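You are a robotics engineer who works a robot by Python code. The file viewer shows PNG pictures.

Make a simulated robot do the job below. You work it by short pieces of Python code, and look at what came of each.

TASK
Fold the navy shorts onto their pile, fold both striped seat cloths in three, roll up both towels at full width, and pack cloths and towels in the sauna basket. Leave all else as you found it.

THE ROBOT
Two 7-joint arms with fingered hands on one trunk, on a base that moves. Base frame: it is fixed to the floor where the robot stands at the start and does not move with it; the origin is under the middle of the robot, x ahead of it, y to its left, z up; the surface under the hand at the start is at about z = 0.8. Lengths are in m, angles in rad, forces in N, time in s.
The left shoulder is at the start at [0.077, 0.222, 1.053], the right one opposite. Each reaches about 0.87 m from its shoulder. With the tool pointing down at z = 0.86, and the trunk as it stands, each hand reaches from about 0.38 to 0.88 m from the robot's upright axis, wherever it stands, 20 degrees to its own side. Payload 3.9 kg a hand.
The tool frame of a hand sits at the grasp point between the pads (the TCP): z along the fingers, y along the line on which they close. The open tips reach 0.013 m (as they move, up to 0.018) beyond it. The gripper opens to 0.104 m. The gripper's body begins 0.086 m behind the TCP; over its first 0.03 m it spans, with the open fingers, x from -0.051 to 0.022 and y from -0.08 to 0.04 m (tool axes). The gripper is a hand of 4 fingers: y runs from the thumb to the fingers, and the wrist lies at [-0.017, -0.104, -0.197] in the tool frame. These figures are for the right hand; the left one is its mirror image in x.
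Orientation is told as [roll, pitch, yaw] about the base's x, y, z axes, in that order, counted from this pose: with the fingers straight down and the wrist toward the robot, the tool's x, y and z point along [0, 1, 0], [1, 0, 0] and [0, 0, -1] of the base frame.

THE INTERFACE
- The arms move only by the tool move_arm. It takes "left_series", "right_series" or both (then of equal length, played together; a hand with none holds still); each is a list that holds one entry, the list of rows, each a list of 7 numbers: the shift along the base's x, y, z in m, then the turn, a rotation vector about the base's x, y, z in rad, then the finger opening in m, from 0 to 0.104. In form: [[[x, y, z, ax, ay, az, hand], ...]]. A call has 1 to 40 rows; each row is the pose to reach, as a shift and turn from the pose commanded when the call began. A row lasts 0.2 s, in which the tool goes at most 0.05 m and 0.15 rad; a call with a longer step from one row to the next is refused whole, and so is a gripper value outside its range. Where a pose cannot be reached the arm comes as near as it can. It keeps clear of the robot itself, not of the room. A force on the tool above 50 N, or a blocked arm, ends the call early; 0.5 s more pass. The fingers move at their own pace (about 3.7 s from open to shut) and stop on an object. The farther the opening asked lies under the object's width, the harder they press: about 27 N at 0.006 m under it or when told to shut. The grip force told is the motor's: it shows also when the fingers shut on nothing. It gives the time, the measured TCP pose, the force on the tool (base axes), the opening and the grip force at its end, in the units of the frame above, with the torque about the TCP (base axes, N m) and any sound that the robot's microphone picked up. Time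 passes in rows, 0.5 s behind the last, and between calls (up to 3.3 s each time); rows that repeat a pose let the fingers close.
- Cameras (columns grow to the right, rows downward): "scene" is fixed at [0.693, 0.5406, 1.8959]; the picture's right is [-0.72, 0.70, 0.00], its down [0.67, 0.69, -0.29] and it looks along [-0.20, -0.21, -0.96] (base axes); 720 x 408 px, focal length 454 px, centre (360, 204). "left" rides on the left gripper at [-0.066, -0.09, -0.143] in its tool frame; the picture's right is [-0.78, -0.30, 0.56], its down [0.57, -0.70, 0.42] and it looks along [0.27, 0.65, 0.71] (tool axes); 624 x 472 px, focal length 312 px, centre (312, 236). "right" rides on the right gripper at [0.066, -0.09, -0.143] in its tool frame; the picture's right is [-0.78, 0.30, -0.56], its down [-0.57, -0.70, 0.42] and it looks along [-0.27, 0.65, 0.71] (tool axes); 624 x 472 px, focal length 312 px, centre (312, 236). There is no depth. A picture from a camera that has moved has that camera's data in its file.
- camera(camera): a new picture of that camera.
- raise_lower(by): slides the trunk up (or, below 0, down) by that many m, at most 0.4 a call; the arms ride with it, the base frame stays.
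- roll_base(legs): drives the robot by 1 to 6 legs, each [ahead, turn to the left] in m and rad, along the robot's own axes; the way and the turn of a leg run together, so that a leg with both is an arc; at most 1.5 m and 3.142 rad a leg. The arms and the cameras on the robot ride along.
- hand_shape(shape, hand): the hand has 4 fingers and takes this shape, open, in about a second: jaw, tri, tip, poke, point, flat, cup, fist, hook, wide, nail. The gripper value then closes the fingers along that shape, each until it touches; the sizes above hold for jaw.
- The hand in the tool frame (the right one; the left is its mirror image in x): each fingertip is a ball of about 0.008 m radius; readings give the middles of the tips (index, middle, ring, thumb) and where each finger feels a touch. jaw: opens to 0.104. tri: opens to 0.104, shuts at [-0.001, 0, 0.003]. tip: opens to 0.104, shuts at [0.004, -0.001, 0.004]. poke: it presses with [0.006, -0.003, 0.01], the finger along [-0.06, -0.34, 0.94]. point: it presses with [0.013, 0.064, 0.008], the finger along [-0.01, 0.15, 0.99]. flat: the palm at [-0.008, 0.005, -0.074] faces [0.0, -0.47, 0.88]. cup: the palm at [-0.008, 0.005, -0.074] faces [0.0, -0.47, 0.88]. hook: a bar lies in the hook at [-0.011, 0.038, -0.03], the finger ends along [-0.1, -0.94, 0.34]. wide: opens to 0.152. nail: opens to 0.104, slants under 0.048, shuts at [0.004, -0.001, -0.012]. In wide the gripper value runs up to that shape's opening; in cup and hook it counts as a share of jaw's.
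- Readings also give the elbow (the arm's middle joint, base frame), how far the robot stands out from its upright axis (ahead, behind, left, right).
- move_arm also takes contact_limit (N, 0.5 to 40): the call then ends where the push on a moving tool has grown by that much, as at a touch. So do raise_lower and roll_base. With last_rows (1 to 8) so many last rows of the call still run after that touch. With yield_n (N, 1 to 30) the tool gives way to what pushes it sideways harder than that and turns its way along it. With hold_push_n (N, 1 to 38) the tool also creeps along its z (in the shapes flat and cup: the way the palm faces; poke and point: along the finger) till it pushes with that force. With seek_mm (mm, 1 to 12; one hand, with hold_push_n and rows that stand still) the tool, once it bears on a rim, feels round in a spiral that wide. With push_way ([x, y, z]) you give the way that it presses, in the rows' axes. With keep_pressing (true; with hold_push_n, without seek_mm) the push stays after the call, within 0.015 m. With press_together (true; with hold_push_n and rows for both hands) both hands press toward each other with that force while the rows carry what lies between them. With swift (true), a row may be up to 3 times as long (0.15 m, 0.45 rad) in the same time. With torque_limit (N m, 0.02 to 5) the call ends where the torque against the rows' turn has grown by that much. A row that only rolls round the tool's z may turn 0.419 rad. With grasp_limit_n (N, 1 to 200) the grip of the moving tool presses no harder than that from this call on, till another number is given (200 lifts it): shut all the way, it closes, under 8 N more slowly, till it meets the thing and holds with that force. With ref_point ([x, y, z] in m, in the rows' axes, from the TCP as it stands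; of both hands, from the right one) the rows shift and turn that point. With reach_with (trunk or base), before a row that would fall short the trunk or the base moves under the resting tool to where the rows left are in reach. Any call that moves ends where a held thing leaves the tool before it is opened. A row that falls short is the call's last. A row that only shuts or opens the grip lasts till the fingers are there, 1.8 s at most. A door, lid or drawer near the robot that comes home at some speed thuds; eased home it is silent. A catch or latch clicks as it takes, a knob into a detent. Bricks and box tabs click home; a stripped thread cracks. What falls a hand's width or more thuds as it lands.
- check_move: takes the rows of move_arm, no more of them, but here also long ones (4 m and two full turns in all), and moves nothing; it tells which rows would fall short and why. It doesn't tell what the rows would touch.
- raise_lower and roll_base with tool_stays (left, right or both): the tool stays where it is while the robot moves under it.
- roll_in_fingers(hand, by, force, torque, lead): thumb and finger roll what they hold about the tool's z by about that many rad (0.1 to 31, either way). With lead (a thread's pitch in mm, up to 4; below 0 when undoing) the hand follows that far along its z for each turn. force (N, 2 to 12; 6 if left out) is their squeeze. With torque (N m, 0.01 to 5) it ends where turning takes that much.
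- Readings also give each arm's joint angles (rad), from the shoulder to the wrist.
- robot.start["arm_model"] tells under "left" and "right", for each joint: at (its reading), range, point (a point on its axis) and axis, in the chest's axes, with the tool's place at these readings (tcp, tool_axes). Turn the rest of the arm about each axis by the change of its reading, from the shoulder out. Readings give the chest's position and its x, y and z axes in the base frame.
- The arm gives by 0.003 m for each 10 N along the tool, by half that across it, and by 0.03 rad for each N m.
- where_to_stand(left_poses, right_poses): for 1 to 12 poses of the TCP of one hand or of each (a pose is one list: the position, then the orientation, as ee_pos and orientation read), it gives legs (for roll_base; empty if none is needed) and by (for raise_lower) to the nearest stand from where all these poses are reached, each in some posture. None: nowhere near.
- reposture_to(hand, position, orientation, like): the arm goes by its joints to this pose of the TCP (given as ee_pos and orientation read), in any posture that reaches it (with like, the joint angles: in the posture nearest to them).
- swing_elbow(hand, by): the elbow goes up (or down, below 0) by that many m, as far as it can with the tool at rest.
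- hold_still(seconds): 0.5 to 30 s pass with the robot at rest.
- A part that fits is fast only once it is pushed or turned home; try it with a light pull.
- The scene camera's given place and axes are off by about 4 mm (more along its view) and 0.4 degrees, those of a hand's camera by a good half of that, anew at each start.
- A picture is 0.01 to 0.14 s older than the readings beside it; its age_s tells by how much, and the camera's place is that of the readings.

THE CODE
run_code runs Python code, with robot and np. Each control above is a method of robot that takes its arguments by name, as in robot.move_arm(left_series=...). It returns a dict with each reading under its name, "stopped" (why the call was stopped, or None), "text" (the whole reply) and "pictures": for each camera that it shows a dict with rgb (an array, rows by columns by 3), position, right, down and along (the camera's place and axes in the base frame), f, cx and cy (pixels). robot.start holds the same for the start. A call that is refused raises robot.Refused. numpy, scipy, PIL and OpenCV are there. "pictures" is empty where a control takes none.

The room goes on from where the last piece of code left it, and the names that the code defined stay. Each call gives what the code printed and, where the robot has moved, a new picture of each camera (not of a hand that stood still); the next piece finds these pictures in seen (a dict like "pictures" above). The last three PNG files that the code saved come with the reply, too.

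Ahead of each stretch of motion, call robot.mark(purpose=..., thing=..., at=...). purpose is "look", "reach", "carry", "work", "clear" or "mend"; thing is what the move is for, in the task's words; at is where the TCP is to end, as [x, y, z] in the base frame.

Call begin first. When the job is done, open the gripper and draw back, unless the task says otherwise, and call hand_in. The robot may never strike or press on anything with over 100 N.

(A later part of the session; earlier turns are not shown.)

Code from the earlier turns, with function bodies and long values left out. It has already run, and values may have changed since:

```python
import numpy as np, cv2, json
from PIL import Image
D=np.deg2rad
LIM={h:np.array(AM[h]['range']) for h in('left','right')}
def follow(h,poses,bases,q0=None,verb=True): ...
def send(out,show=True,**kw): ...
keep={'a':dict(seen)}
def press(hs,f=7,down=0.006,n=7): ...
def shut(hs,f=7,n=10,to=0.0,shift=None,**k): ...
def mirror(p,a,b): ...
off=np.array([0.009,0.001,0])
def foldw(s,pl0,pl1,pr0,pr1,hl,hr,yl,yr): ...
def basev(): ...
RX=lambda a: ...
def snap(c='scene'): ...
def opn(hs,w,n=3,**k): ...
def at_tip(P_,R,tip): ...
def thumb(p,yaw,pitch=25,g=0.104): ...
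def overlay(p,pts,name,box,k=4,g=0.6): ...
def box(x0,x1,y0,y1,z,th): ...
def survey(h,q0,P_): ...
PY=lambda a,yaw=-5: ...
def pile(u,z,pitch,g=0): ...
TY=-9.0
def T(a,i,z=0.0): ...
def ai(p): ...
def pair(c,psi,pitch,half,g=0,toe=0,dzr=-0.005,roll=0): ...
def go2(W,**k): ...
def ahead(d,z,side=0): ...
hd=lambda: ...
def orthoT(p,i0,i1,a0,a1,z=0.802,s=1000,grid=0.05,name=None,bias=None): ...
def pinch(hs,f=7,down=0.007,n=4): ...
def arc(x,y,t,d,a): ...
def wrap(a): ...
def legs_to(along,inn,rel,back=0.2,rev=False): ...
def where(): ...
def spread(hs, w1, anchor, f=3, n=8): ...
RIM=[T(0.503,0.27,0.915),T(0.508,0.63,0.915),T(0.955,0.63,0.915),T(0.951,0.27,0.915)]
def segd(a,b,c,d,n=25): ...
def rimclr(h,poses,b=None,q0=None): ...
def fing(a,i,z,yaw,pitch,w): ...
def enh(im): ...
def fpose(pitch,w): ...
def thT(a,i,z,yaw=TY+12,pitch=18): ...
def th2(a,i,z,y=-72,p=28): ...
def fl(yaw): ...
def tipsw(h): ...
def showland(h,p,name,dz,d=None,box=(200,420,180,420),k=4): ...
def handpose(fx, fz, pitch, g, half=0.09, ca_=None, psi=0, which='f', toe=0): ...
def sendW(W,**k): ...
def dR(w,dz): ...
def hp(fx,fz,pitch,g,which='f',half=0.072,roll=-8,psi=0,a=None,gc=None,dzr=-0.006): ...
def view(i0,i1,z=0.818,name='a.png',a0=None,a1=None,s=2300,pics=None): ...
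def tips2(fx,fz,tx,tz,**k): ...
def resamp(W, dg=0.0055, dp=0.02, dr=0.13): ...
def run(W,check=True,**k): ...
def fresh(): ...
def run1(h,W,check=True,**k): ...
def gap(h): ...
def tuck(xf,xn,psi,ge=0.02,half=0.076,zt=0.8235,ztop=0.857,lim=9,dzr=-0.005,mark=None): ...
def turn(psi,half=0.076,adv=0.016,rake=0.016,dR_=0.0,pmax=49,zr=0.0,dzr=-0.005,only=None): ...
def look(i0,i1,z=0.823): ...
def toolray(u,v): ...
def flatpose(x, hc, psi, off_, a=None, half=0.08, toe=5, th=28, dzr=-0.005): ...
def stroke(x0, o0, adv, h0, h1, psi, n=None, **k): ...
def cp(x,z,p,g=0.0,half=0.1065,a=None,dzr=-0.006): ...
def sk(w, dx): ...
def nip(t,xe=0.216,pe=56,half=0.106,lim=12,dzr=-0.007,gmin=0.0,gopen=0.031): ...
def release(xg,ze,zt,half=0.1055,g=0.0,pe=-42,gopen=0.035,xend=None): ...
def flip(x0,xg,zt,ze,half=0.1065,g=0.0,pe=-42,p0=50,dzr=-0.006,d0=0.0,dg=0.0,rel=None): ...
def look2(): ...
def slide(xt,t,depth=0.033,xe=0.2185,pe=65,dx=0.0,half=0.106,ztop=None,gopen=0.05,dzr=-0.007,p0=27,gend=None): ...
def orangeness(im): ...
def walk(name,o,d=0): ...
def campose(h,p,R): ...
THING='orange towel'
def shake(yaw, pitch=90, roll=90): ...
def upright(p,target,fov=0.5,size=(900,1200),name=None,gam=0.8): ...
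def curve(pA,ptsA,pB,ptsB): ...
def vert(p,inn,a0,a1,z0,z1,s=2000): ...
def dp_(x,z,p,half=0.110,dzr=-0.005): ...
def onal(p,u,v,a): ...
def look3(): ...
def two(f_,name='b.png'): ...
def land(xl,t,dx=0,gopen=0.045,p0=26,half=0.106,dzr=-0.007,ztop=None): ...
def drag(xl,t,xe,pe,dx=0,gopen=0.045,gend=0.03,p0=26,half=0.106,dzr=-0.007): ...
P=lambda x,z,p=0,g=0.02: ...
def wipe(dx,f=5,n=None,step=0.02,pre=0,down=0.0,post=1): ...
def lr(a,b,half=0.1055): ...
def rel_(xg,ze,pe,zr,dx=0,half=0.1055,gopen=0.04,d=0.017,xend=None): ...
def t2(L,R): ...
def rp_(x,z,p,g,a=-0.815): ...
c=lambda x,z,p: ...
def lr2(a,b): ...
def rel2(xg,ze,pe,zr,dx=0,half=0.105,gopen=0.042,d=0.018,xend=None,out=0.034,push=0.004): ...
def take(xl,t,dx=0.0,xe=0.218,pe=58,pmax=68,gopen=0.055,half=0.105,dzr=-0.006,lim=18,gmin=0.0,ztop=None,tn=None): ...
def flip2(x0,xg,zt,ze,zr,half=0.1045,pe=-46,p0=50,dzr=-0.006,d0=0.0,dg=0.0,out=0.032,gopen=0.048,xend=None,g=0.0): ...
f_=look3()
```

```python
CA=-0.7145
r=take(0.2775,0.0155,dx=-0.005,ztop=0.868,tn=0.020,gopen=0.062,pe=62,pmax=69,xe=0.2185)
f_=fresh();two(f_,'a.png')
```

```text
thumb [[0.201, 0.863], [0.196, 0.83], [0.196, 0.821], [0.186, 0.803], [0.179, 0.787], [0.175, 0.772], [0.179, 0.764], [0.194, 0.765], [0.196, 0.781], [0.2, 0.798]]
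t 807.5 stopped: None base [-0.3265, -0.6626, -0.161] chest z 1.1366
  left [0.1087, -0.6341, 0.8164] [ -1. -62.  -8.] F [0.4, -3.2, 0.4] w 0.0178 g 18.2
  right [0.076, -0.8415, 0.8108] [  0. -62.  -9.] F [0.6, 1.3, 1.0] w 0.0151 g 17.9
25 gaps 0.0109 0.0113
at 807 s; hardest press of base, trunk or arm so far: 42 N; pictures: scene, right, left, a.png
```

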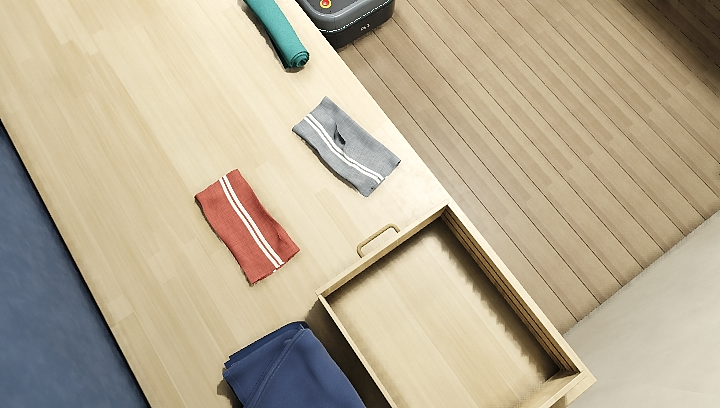

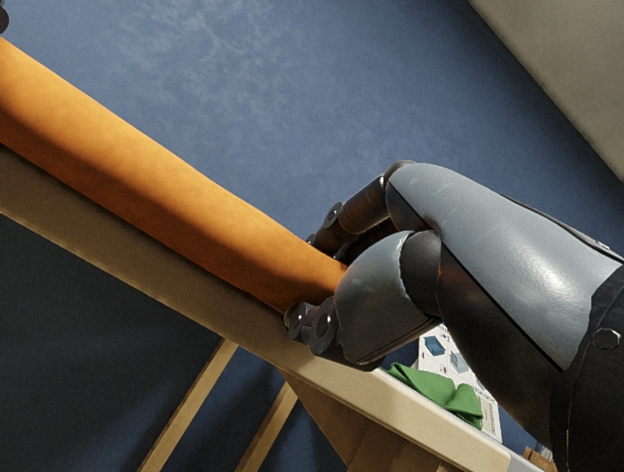

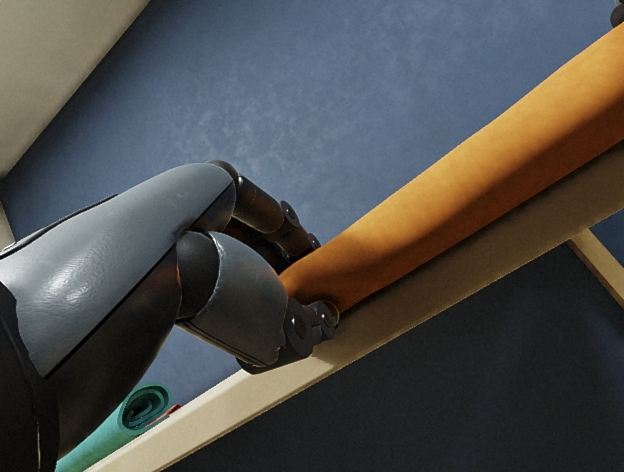

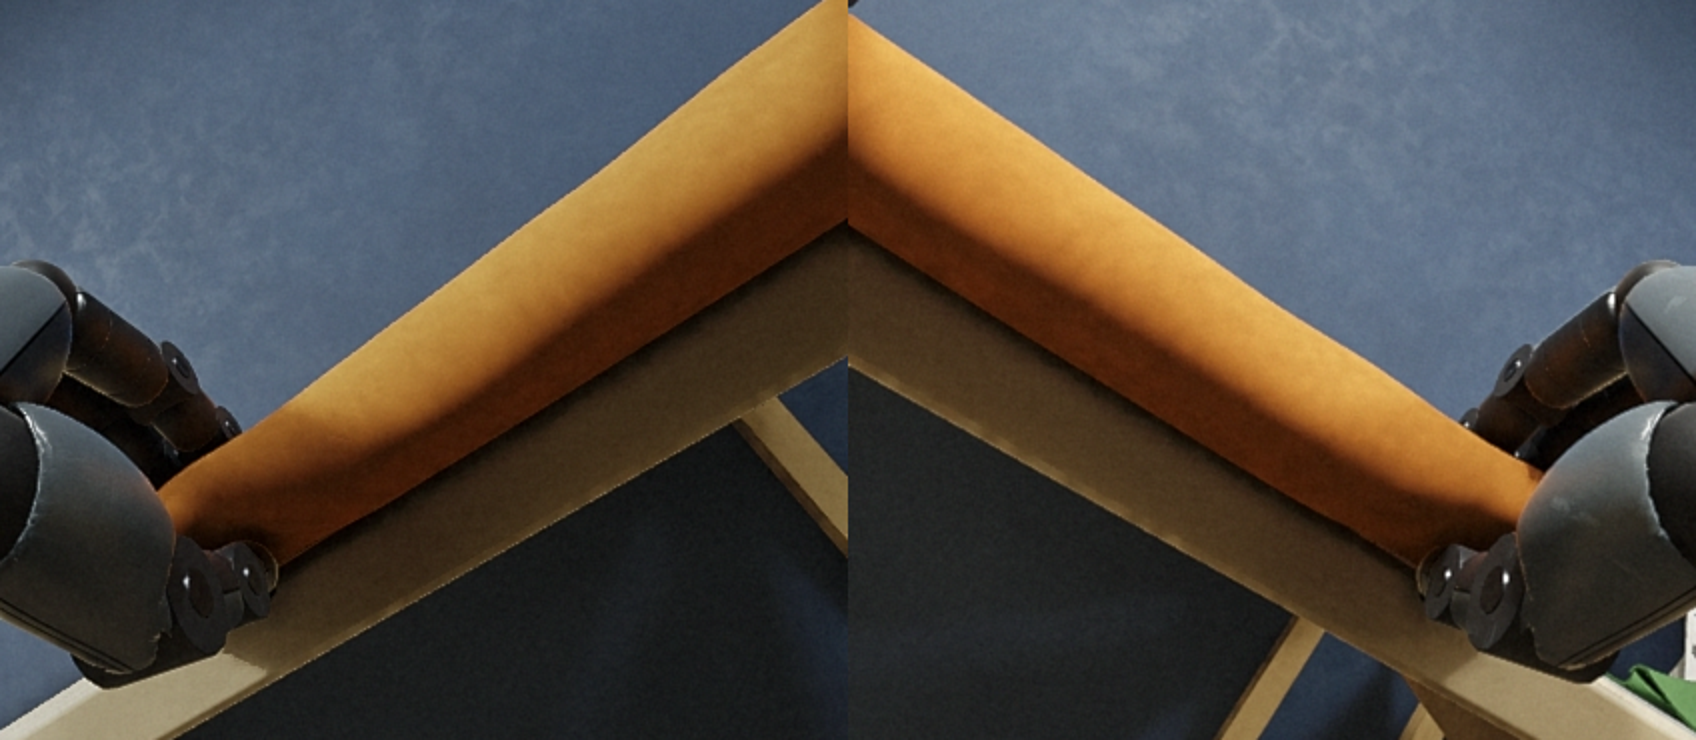

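```python
r=flip2(0.186,0.266,0.853,0.836,0.880,d0=0.006,dg=-0.010,xend=0.287,out=0.038,gopen=0.056,pe=-48)
f_=look3()
```

```text
t 814.6 stopped: None base [-0.3265, -0.6626, -0.161] chest z 1.1367
  left [0.148, -0.6408, 0.8863] [ 0.  4. -9.] F [0.0, -0.2, 0.3] w 0.054 g 0.0
  right [0.126, -0.8489, 0.8796] [ 0.  4. -9.] F [0.8, 0.6, -0.6] w 0.0546 g 0.0
at 815 s; hardest press of base, trunk or arm so far: 42 N; pictures: scene, right, left, b.png, a.png
```

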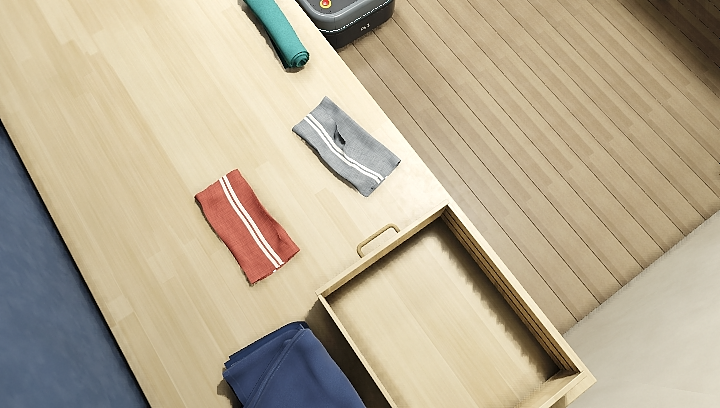

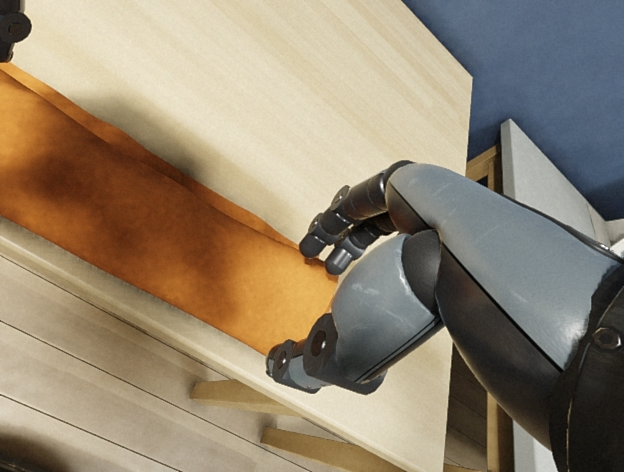

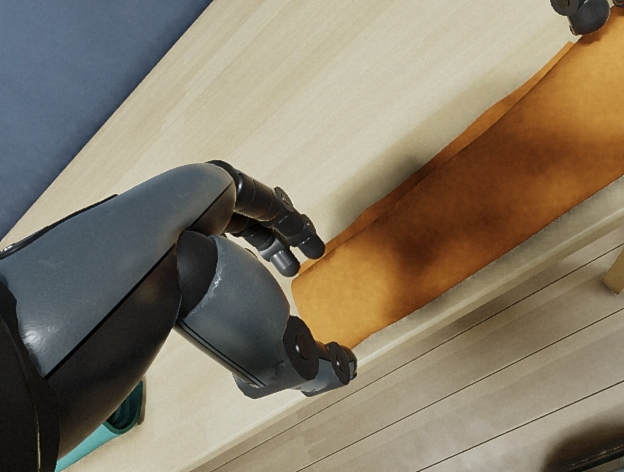

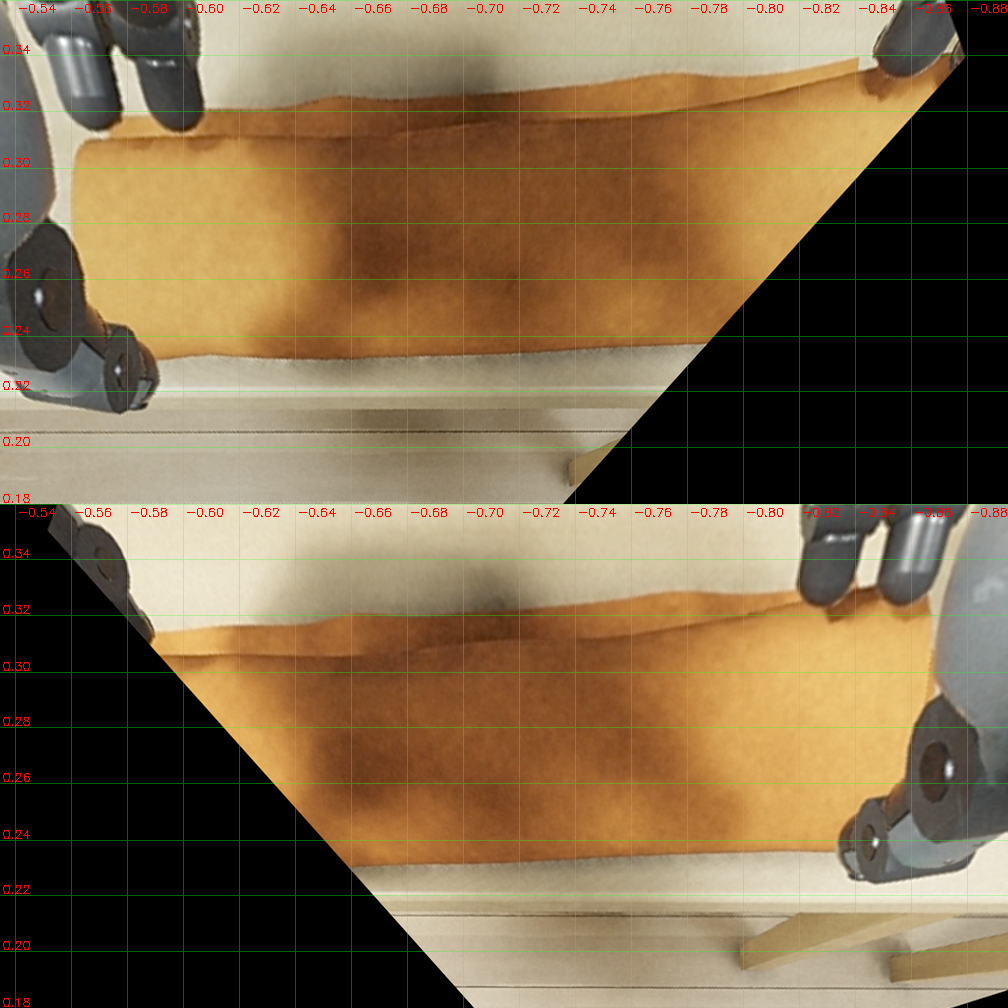

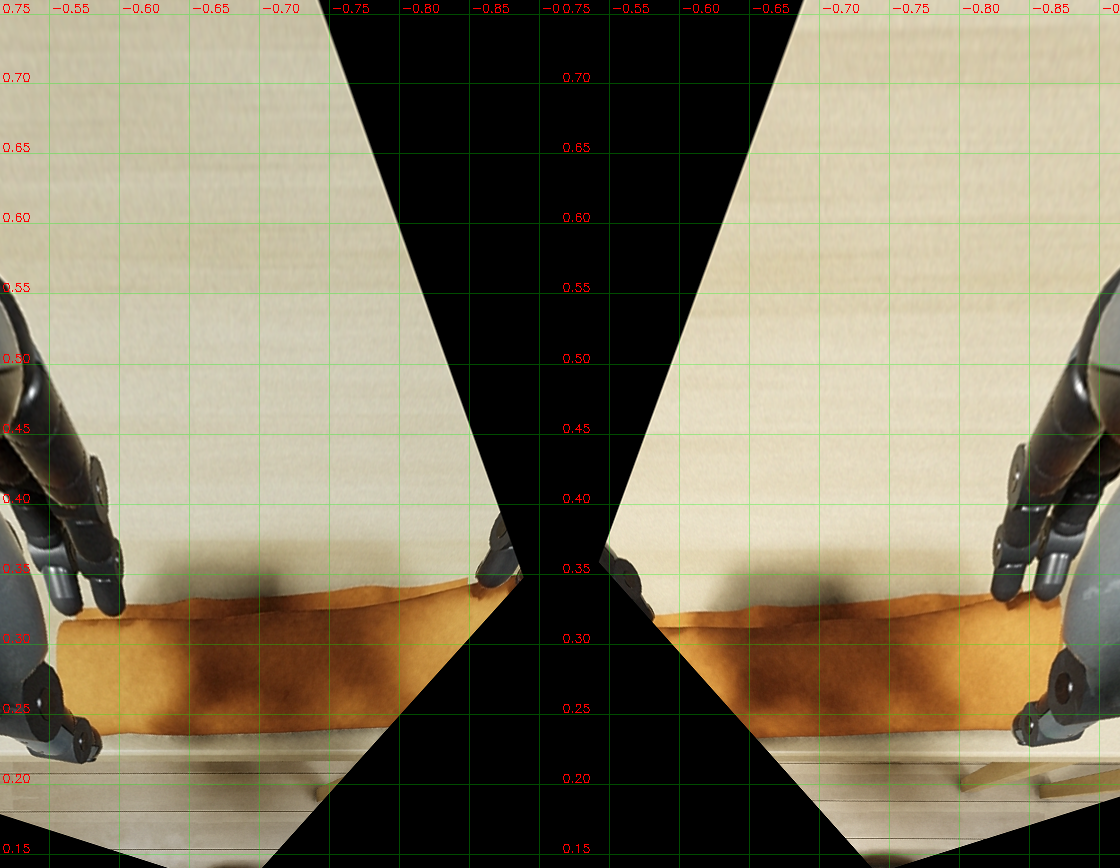

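```python
CA=-0.712;c0=0.270;DX=-0.010
K=dict(half=0.097,roll=0,dzr=-0.006,psi=0)
S=lambda w:sk(w,DX)
W=[S(tips2(c0+0.032,0.872,c0-0.052,0.852,**K)),S(tips2(c0+0.031,0.851,c0-0.048,0.8195,**K)),S(tips2(c0+0.019,0.841,c0-0.022,0.818,**K))]
pm=np.rad2deg(np.arctan2(0.023,0.041));print(pm,ai(W[-1][0][0]))
X=resamp(W,dp=0.012,dr=0.125);X+=[tuple((a[0],a[1],0.013) for a in X[-1])]*5
robot.mark(purpose='work',thing=THING,at=W[-1][0][0].tolist())
r=sendW(X,grasp_limit_n=8);print(gap('left'),gap('right'))
f_=fresh();two(f_,'a.png')
```

```text
29.291362170984254 [-0.615  0.262  0.833]
t 818.9 stopped: None base [-0.3265, -0.6626, -0.161] chest z 1.1367
  left [0.1629, -0.6486, 0.8335] [ -0. -29.  -9.] F [-0.6, -1.8, 0.4] w 0.0239 g 8.0
  right [0.1419, -0.8417, 0.8275] [  0. -30.  -9.] F [0.8, 1.6, 1.7] w 0.0235 g 8.2
0.019449999999999995 0.018449999999999994
at 819 s; hardest press of base, trunk or arm so far: 42 N; pictures: scene, right, left, a.png
```

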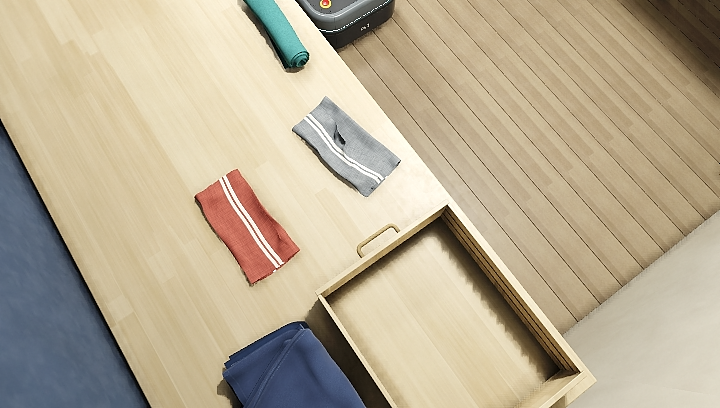

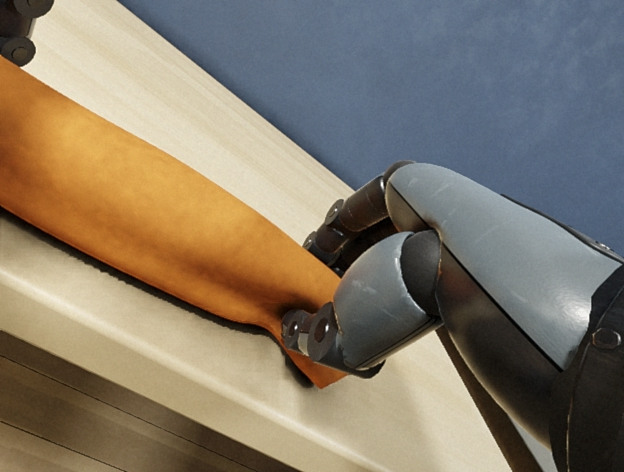

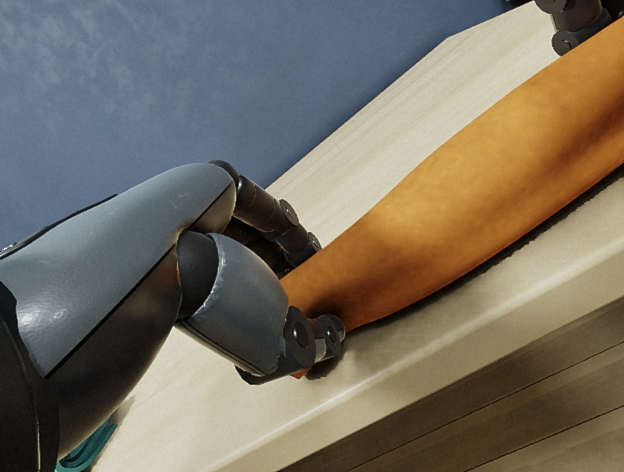

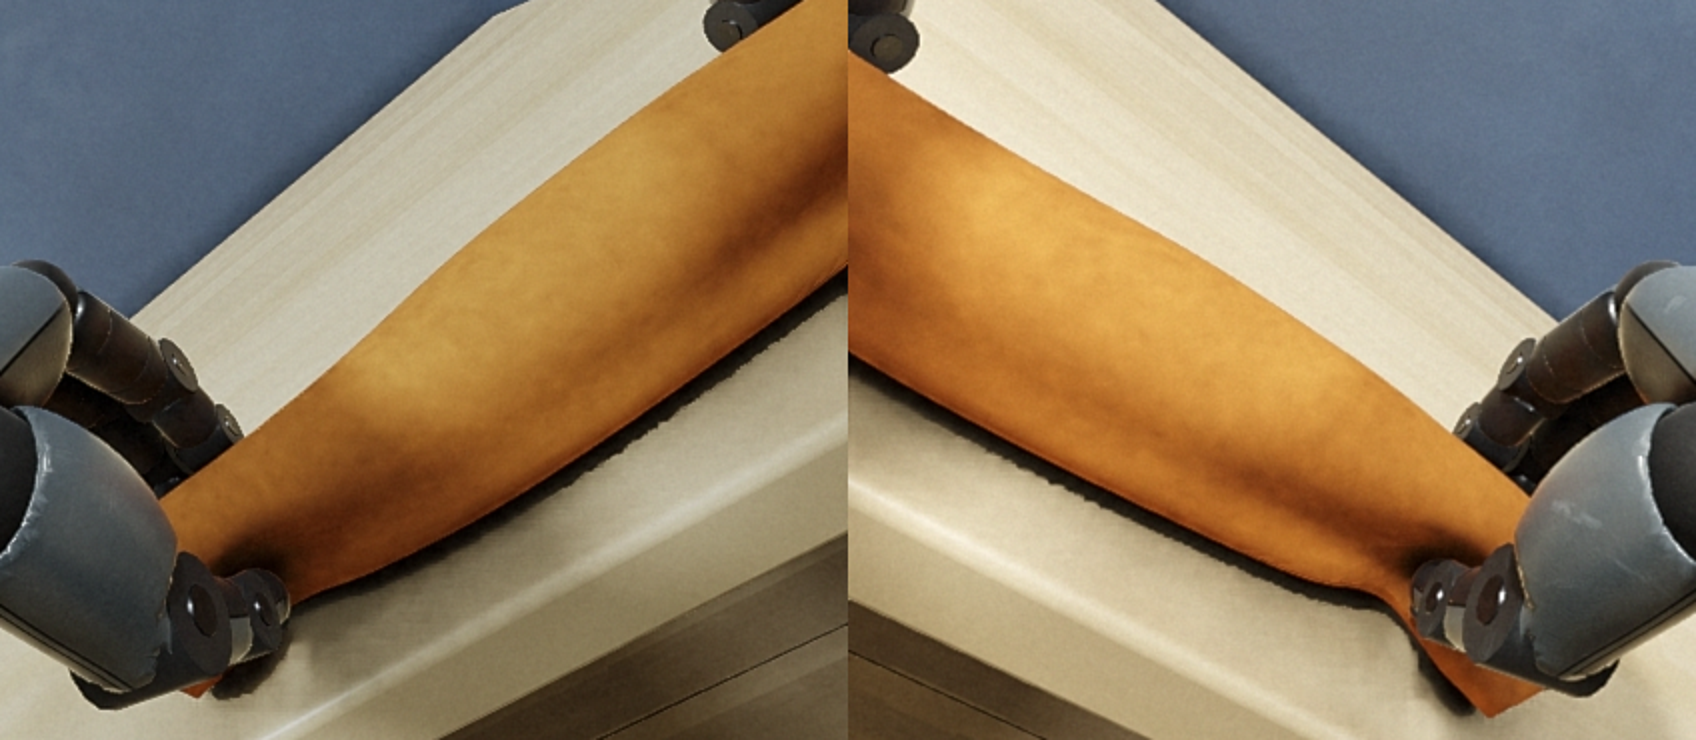

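```python
c=lambda x,z,p:sk(cp(x,z,p,g=0.013,half=0.097),-0.008)
W=[c(0.279,0.839,11),c(0.296,0.842,-15),c(0.320,0.838,-48)]
robot.mark(purpose='work',thing=THING,at=W[-1][0][0].tolist())
r=run(W,dp=0.012,dr=0.12);print(gap('left'),gap('right'))
f_=fresh();view(0.22,0.40,z=0.826,pics={'left':f_['left'],'right':f_['right']},name='b.png',s=2800)
```

```text
t 821.8 stopped: None base [-0.3265, -0.6626, -0.161] chest z 1.1364
  left [0.2166, -0.6572, 0.838] [ 0. 48. -9.] F [0.2, 0.1, 2.3] w 0.0145 g 7.8
  right [0.1945, -0.8498, 0.8317] [-0. 49. -9.] F [0.7, 1.0, 1.7] w 0.0199 g 8.3
0.014799999999999994 0.014850000000000002
at 822 s; hardest press of base, trunk or arm so far: 42 N; pictures: scene, right, left, b.png
```

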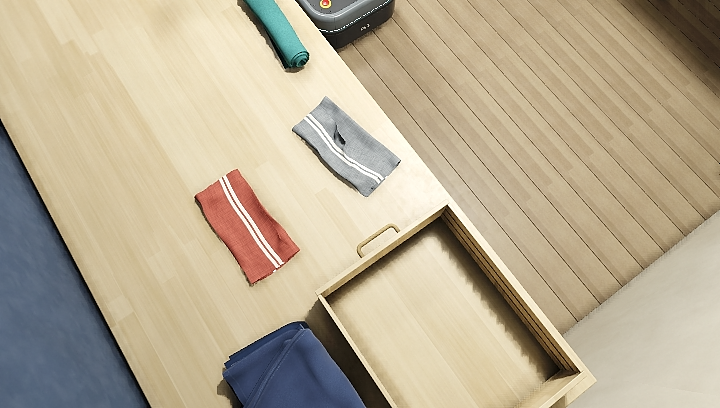

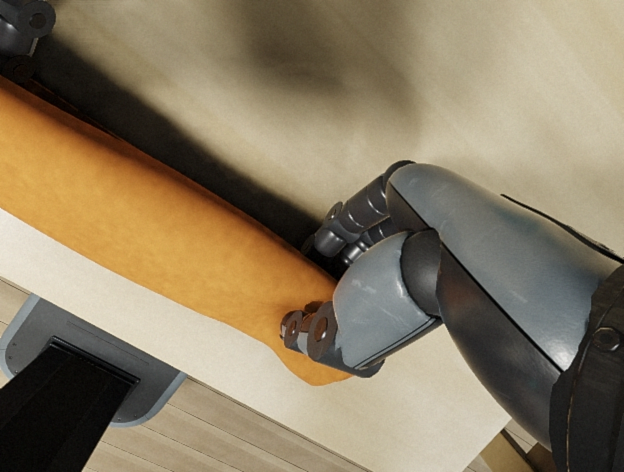

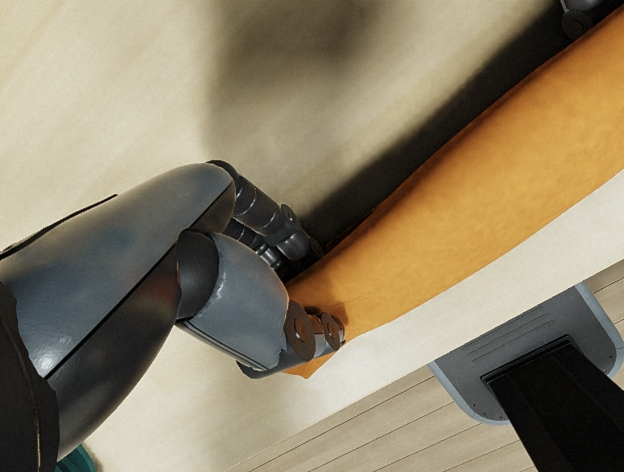

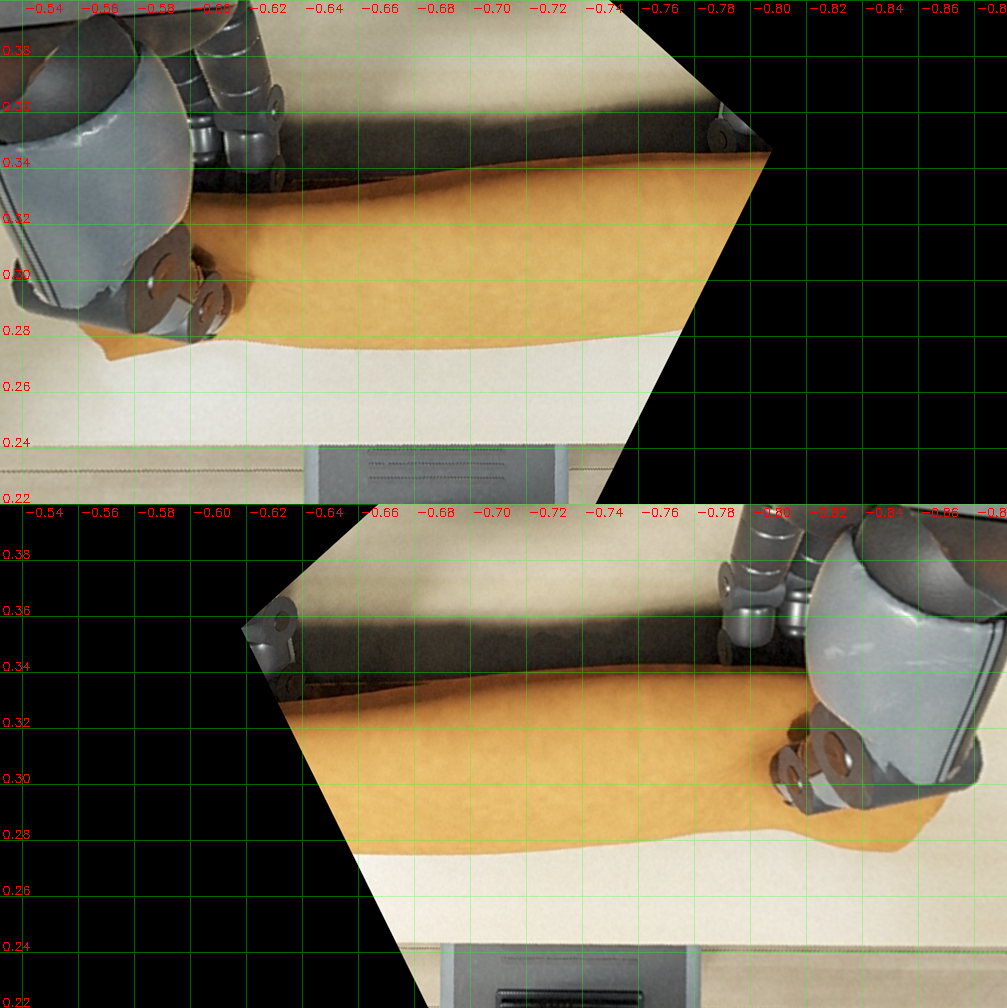

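```python
K=dict(half=0.097,roll=0,dzr=-0.006,psi=0);S=lambda w:sk(w,-0.008)
W=[S(tips2(0.352,0.823,0.311,0.851,**K)),S(tips2(0.380,0.826,0.331,0.853,**K)),S(tips2(0.388,0.866,0.332,0.884,**K)),S(tips2(0.372,0.892,0.296,0.892,**K))]
robot.mark(purpose='clear',thing=THING,at=W[-1][0][0].tolist())
r=run(W,dp=0.013,dr=0.125)
f_=fresh();keep['o8']=f_;view(0.24,0.42,z=0.826,pics={'left':f_['left'],'right':f_['right']},name='b.png',s=2800)
```

```text
t 825.5 stopped: None base [-0.3265, -0.6626, -0.161] chest z 1.1365
  left [0.2309, -0.6589, 0.8956] [ 0.  0. -9.] F [0.0, -0.4, 0.3] w 0.0571 g 0.0
  right [0.2084, -0.852, 0.8903] [ 0. -0. -9.] F [0.9, 0.6, -0.5] w 0.0588 g 0.1
at 826 s; hardest press of base, trunk or arm so far: 42 N; pictures: scene, right, left, b.png
```

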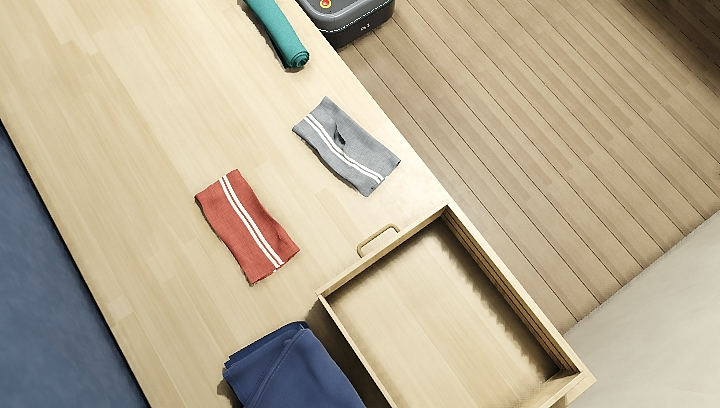

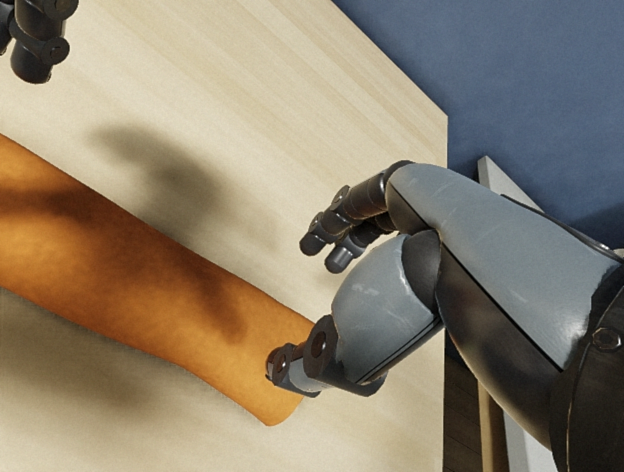

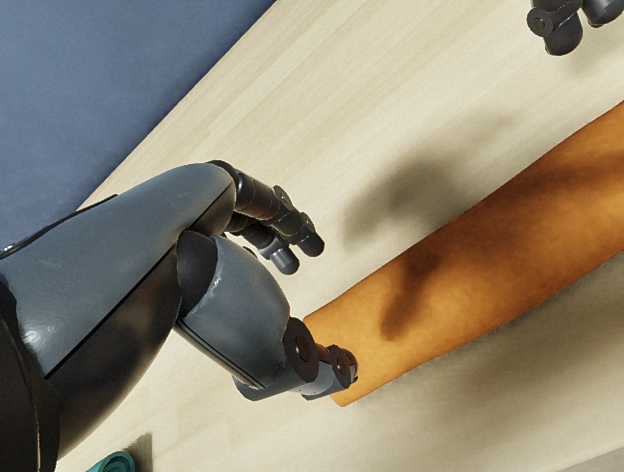

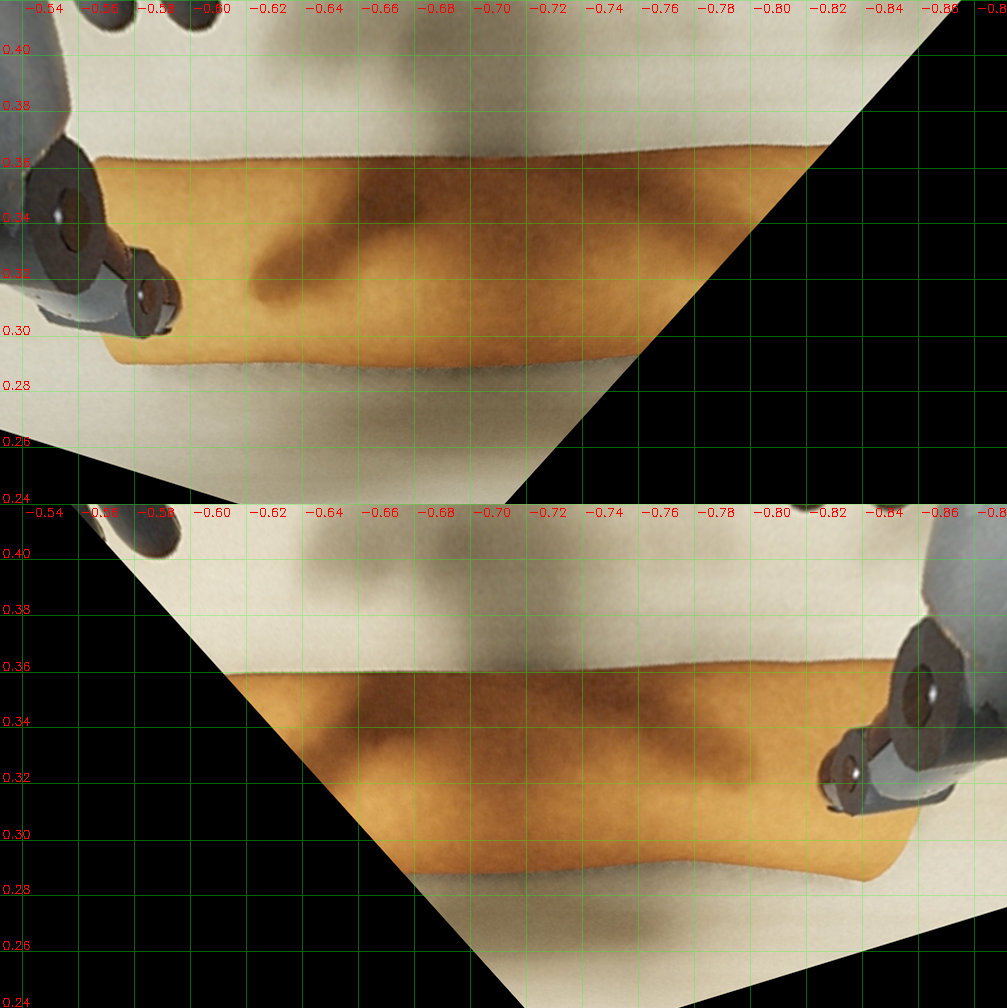

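```python
sc=snap();keep['pk']=sc
a=orthoT(sc,0.2,0.7,0.44,1.02,z=0.915,s=1500,grid=0.05);b=orthoT(sc,0.2,0.7,0.44,1.02,z=0.808,s=1500,grid=0.05)
Image.fromarray(np.hstack([a,b])).save('a.png')
orthoT(sc,0.2,0.8,0.0,0.46,z=0.806,s=2200,grid=0.05,name='b.png')
print([ai(x) for x in RIM],off)
```

```text
[array([0.503, 0.27 , 0.915]), array([0.508, 0.63 , 0.915]), array([0.955, 0.63 , 0.915]), array([0.951, 0.27 , 0.915])] [0.009 0.001 0.   ]
at 826 s; hardest press of base, trunk or arm so far: 42 N; pictures: a.png, b.png
```

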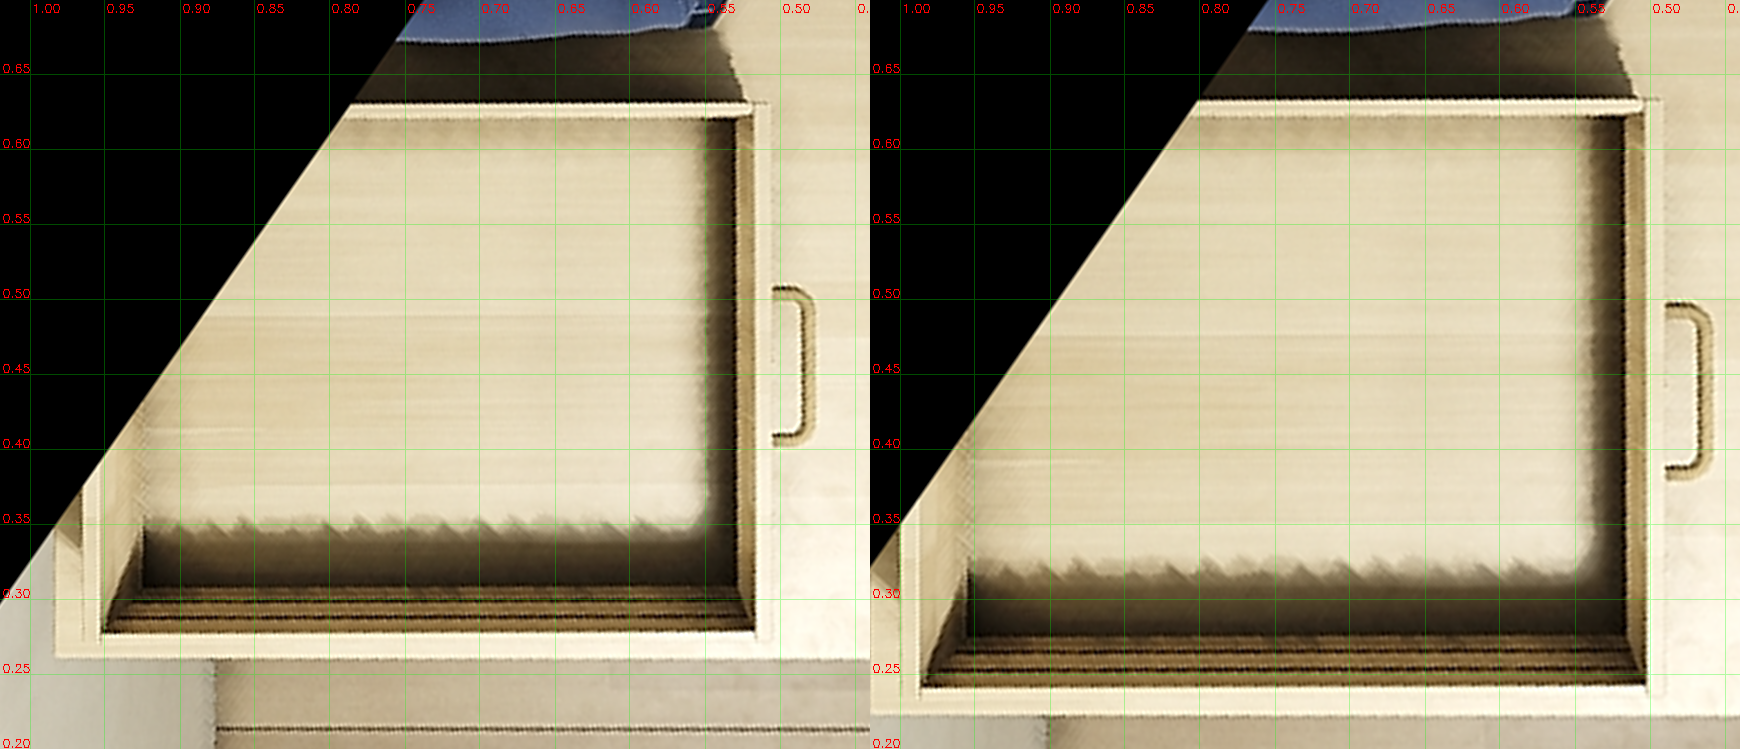

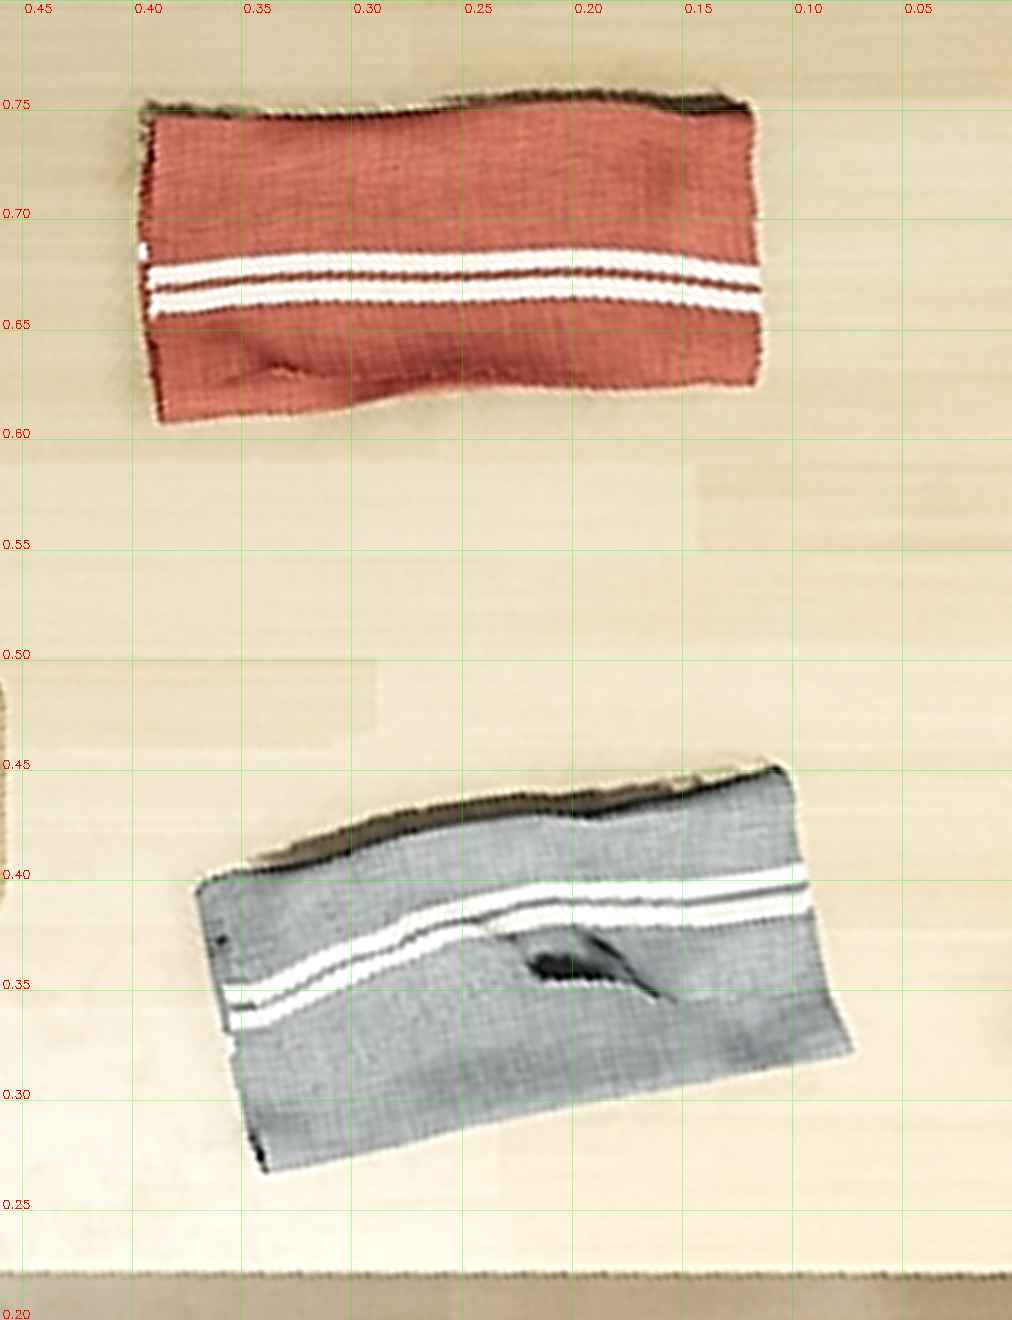

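```python
def bs(a,i,rel,cz): return np.r_[T(a,i)[:2],D(TY+rel),cz]
def test(name,Wp,b):
    print(name)
    for i,h in enumerate(('left','right')):
        o=follow(h,[w[i] for w in Wp],b,verb=False);res=[]
        for q,e,w in o:
            mar=min((q-LIM[h][:,0]).min(),(LIM[h][:,1]-q).min())
            rc=min(segd(w[3],w[5],RIM[k],RIM[(k+1)%4]) for k in range(4))
            res.append('e%.3f m%.2f rim%.2f elb%s d%.2f'%(e,mar,rc,ai(w[3]).round(2).tolist(),np.linalg.norm(w[5]-w[1])))
        print('  ',h[0],' | '.join(res))
def PB(a,i,z,p,half=0.097,g=0.02,psi=0):return pair(T(a,i,z),TY+psi,p,half,g=g,dzr=-0.006)
for S_,cz in(((0.30,-0.05),1.19),((0.33,-0.10),1.19),((0.30,-0.02),1.19)):
  print('=====',S_,cz)
  for rel in(22,35):
    test('basket %d'%rel,[PB(0.70,0.37,1.05,-8),PB(0.70,0.352,0.84,-8),PB(0.70,0.43,0.84,-8),PB(0.70,0.59,0.95,5,0.105),PB(0.70,0.575,0.83,6,0.105)],bs(*S_,rel,cz))
  test('grey',[PB(0.23,0.40,0.95,0,0.105,psi=11),PB(0.23,0.40,0.82,0,0.105,psi=11)],bs(*S_,5,cz))
  test('red',[PB(0.25,0.64,0.95,0,0.105),PB(0.25,0.645,0.82,0,0.105)],bs(*S_,5,cz))
  test('teal',[PB(-0.187,0.317,1.0,0),PB(-0.187,0.317,0.83,18)],bs(*S_,-35,cz))
k0=keep['a']['scene'];Image.fromarray(np.hstack([orthoT(keep[k]['scene'],0.2,1.05,-0.3,0.5,z=0.802,s=700,grid=0.1) for k in('a','c') if 'scene' in keep[k]])).save('a.png')
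```

```text
===== (0.3, -0.05) 1.19
basket 22
   l e0.000 m0.54 rim0.34 elb[0.83, -0.06, 1.21] d0.45 | e0.000 m0.60 rim0.13 elb[0.82, -0.07, 1.13] d0.46 | e0.000 m0.88 rim0.15 elb[0.81, 0.01, 1.1] d0.52 | e0.000 m1.09 rim0.22 elb[0.76, 0.12, 1.13] d0.60 | e0.000 m0.99 rim0.13 elb[0.74, 0.11, 1.08] d0.61
   r e0.000 m0.06 rim0.31 elb[0.25, 0.38, 1.18] d0.49 | e0.000 m0.37 rim0.13 elb[0.25, 0.36, 1.09] d0.51 | e0.000 m0.50 rim0.14 elb[0.24, 0.36, 1.1] d0.54 | e0.000 m0.61 rim0.22 elb[0.24, 0.38, 1.16] d0.57 | e0.000 m0.63 rim0.11 elb[0.25, 0.36, 1.1] d0.59
basket 35
   l e0.000 m0.70 rim0.33 elb[0.82, -0.05, 1.18] d0.49 | e0.000 m0.80 rim0.13 elb[0.8, -0.07, 1.1] d0.50 | e0.000 m1.04 rim0.14 elb[0.78, 0.01, 1.09] d0.56 | e0.001 m0.32 rim0.24 elb[0.66, 0.16, 1.17] d0.64 | e0.008 m0.33 rim0.15 elb[0.66, 0.14, 1.12] d0.64
   r e0.000 m0.06 rim0.32 elb[0.26, 0.42, 1.2] d0.44 | e0.000 m0.35 rim0.13 elb[0.27, 0.41, 1.11] d0.46 | e0.000 m0.48 rim0.14 elb[0.25, 0.42, 1.12] d0.49 | e0.000 m0.55 rim0.22 elb[0.23, 0.43, 1.18] d0.52 | e0.000 m0.68 rim0.11 elb[0.25, 0.42, 1.12] d0.54
grey
   l e0.000 m0.11 rim0.15 elb[0.67, 0.23, 1.06] d0.33 | e0.000 m0.38 rim0.11 elb[0.67, 0.2, 1.03] d0.37
   r e0.000 m0.06 rim0.46 elb[0.02, 0.07, 0.91] d0.29 | e0.000 m0.27 rim0.42 elb[0.02, -0.0, 0.91] d0.34
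red
   l e0.000 m0.75 rim0.20 elb[0.61, 0.28, 1.12] d0.54 | e0.000 m0.79 rim0.13 elb[0.59, 0.27, 1.07] d0.58
   r e0.000 m0.78 rim0.44 elb[-0.09, 0.26, 1.11] d0.49 | e0.000 m1.00 rim0.39 elb[-0.07, 0.26, 1.06] d0.52
teal
   l e0.000 m0.07 rim0.38 elb[0.24, 0.37, 1.18] d0.50 | e0.000 m0.19 rim0.35 elb[0.21, 0.32, 1.11] d0.55
   r e0.000 m0.73 rim0.84 elb[-0.22, -0.13, 1.17] d0.49 | e0.000 m0.82 rim0.81 elb[-0.19, -0.16, 1.09] d0.51
===== (0.33, -0.1) 1.19
basket 22
   l e0.000 m0.64 rim0.33 elb[0.85, -0.05, 1.19] d0.47 | e0.000 m0.70 rim0.13 elb[0.84, -0.07, 1.11] d0.48 | e0.000 m1.02 rim0.14 elb[0.82, 0.0, 1.1] d0.54 | e0.000 m0.78 rim0.22 elb[0.74, 0.13, 1.14] d0.63 | e0.000 m0.63 rim0.14 elb[0.72, 0.12, 1.09] d0.64
   r e0.000 m0.07 rim0.30 elb[0.25, 0.34, 1.16] d0.49 | e0.000 m0.38 rim0.13 elb[0.24, 0.31, 1.07] d0.50 | e0.000 m0.53 rim0.14 elb[0.24, 0.32, 1.08] d0.54 | e0.000 m0.67 rim0.22 elb[0.26, 0.33, 1.14] d0.59 | e0.000 m0.66 rim0.11 elb[0.27, 0.31, 1.09] d0.60
basket 35
   l e0.000 m0.69 rim0.33 elb[0.83, -0.05, 1.18] d0.52 | e0.000 m0.92 rim0.13 elb[0.82, -0.07, 1.09] d0.52 | e0.000 m0.97 rim0.14 elb[0.78, 0.01, 1.09] d0.59 | e0.033 m0.55 rim0.23 elb[0.66, 0.12, 1.17] d0.64 | e0.044 m0.55 rim0.13 elb[0.66, 0.11, 1.12] d0.64
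   r e0.000 m0.06 rim0.31 elb[0.26, 0.38, 1.18] d0.43 | e0.000 m0.36 rim0.13 elb[0.25, 0.36, 1.09] d0.45 | e0.000 m0.50 rim0.14 elb[0.24, 0.37, 1.1] d0.49 | e0.000 m0.60 rim0.22 elb[0.24, 0.38, 1.16] d0.53 | e0.000 m0.74 rim0.11 elb[0.25, 0.37, 1.1] d0.55
grey
   l e0.000 m0.18 rim0.17 elb[0.66, 0.2, 1.07] d0.39 | e0.000 m0.44 rim0.12 elb[0.66, 0.18, 1.03] d0.42
   r e0.000 m0.12 rim0.47 elb[-0.16, 0.08, 1.18] d0.33 | e0.000 m0.35 rim0.42 elb[-0.15, 0.08, 1.1] d0.37
red
   l e0.000 m0.71 rim0.22 elb[0.58, 0.25, 1.13] d0.60 | e0.000 m0.52 rim0.15 elb[0.53, 0.24, 1.09] d0.63
   r e0.000 m0.87 rim0.44 elb[-0.04, 0.23, 1.12] d0.53 | e0.000 m1.12 rim0.39 elb[-0.02, 0.23, 1.07] d0.57
teal
   l e0.000 m0.08 rim0.33 elb[0.26, 0.3, 1.14] d0.54 | e0.000 m0.27 rim0.30 elb[0.25, 0.26, 1.08] d0.58
   r e0.000 m0.96 rim0.82 elb[-0.19, -0.12, 1.16] d0.54 | e0.000 m1.09 rim0.79 elb[-0.16, -0.15, 1.07] d0.56
===== (0.3, -0.02) 1.19
basket 22
   l e0.000 m0.45 rim0.34 elb[0.82, -0.06, 1.23] d0.43 | e0.000 m0.51 rim0.13 elb[0.82, -0.06, 1.15] d0.44 | e0.000 m0.77 rim0.15 elb[0.81, 0.01, 1.11] d0.49 | e0.000 m1.11 rim0.21 elb[0.78, 0.12, 1.12] d0.57 | e0.000 m1.18 rim0.13 elb[0.76, 0.11, 1.07] d0.58
   r e0.000 m0.07 rim0.32 elb[0.26, 0.41, 1.19] d0.48 | e0.000 m0.37 rim0.13 elb[0.26, 0.39, 1.1] d0.50 | e0.000 m0.50 rim0.14 elb[0.24, 0.4, 1.11] d0.53 | e0.000 m0.57 rim0.22 elb[0.23, 0.42, 1.17] d0.56 | e0.000 m0.66 rim0.11 elb[0.25, 0.4, 1.12] d0.58
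basket 35
   l e0.000 m0.63 rim0.33 elb[0.82, -0.05, 1.18] d0.47 | e0.000 m0.69 rim0.13 elb[0.8, -0.07, 1.1] d0.48 | e0.000 m0.99 rim0.14 elb[0.79, 0.0, 1.09] d0.54 | e0.000 m0.88 rim0.22 elb[0.73, 0.13, 1.14] d0.62 | e0.000 m0.75 rim0.14 elb[0.71, 0.12, 1.09] d0.63
   r e0.000 m0.08 rim0.33 elb[0.27, 0.45, 1.22] d0.43 | e0.000 m0.35 rim0.13 elb[0.28, 0.44, 1.12] d0.45 | e0.000 m0.48 rim0.15 elb[0.26, 0.45, 1.14] d0.48 | e0.000 m0.53 rim0.23 elb[0.23, 0.46, 1.2] d0.50 | e0.000 m0.65 rim0.11 elb[0.25, 0.45, 1.14] d0.53
grey
   l e0.000 m0.06 rim0.14 elb[0.67, 0.26, 1.06] d0.31 | e0.000 m0.30 rim0.11 elb[0.68, 0.23, 1.03] d0.35
   r e0.006 m0.06 rim0.37 elb[0.19, 0.08, 0.92] d0.26 | e0.000 m0.08 rim0.39 elb[0.18, -0.0, 0.92] d0.32
red
   l e0.000 m0.69 rim0.20 elb[0.63, 0.3, 1.11] d0.51 | e0.000 m0.86 rim0.12 elb[0.61, 0.29, 1.06] d0.55
   r e0.000 m0.65 rim0.44 elb[-0.11, 0.28, 1.11] d0.46 | e0.000 m0.87 rim0.39 elb[-0.09, 0.27, 1.06] d0.50
teal
   l e0.000 m0.08 rim0.40 elb[0.23, 0.39, 1.2] d0.50 | e0.000 m0.19 rim0.37 elb[0.2, 0.34, 1.13] d0.55
   r e0.000 m0.64 rim0.84 elb[-0.22, -0.13, 1.18] d0.47 | e0.000 m0.75 rim0.81 elb[-0.19, -0.16, 1.1] d0.49
at 826 s; hardest press of base, trunk or arm so far: 42 N; pictures: a.png
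```

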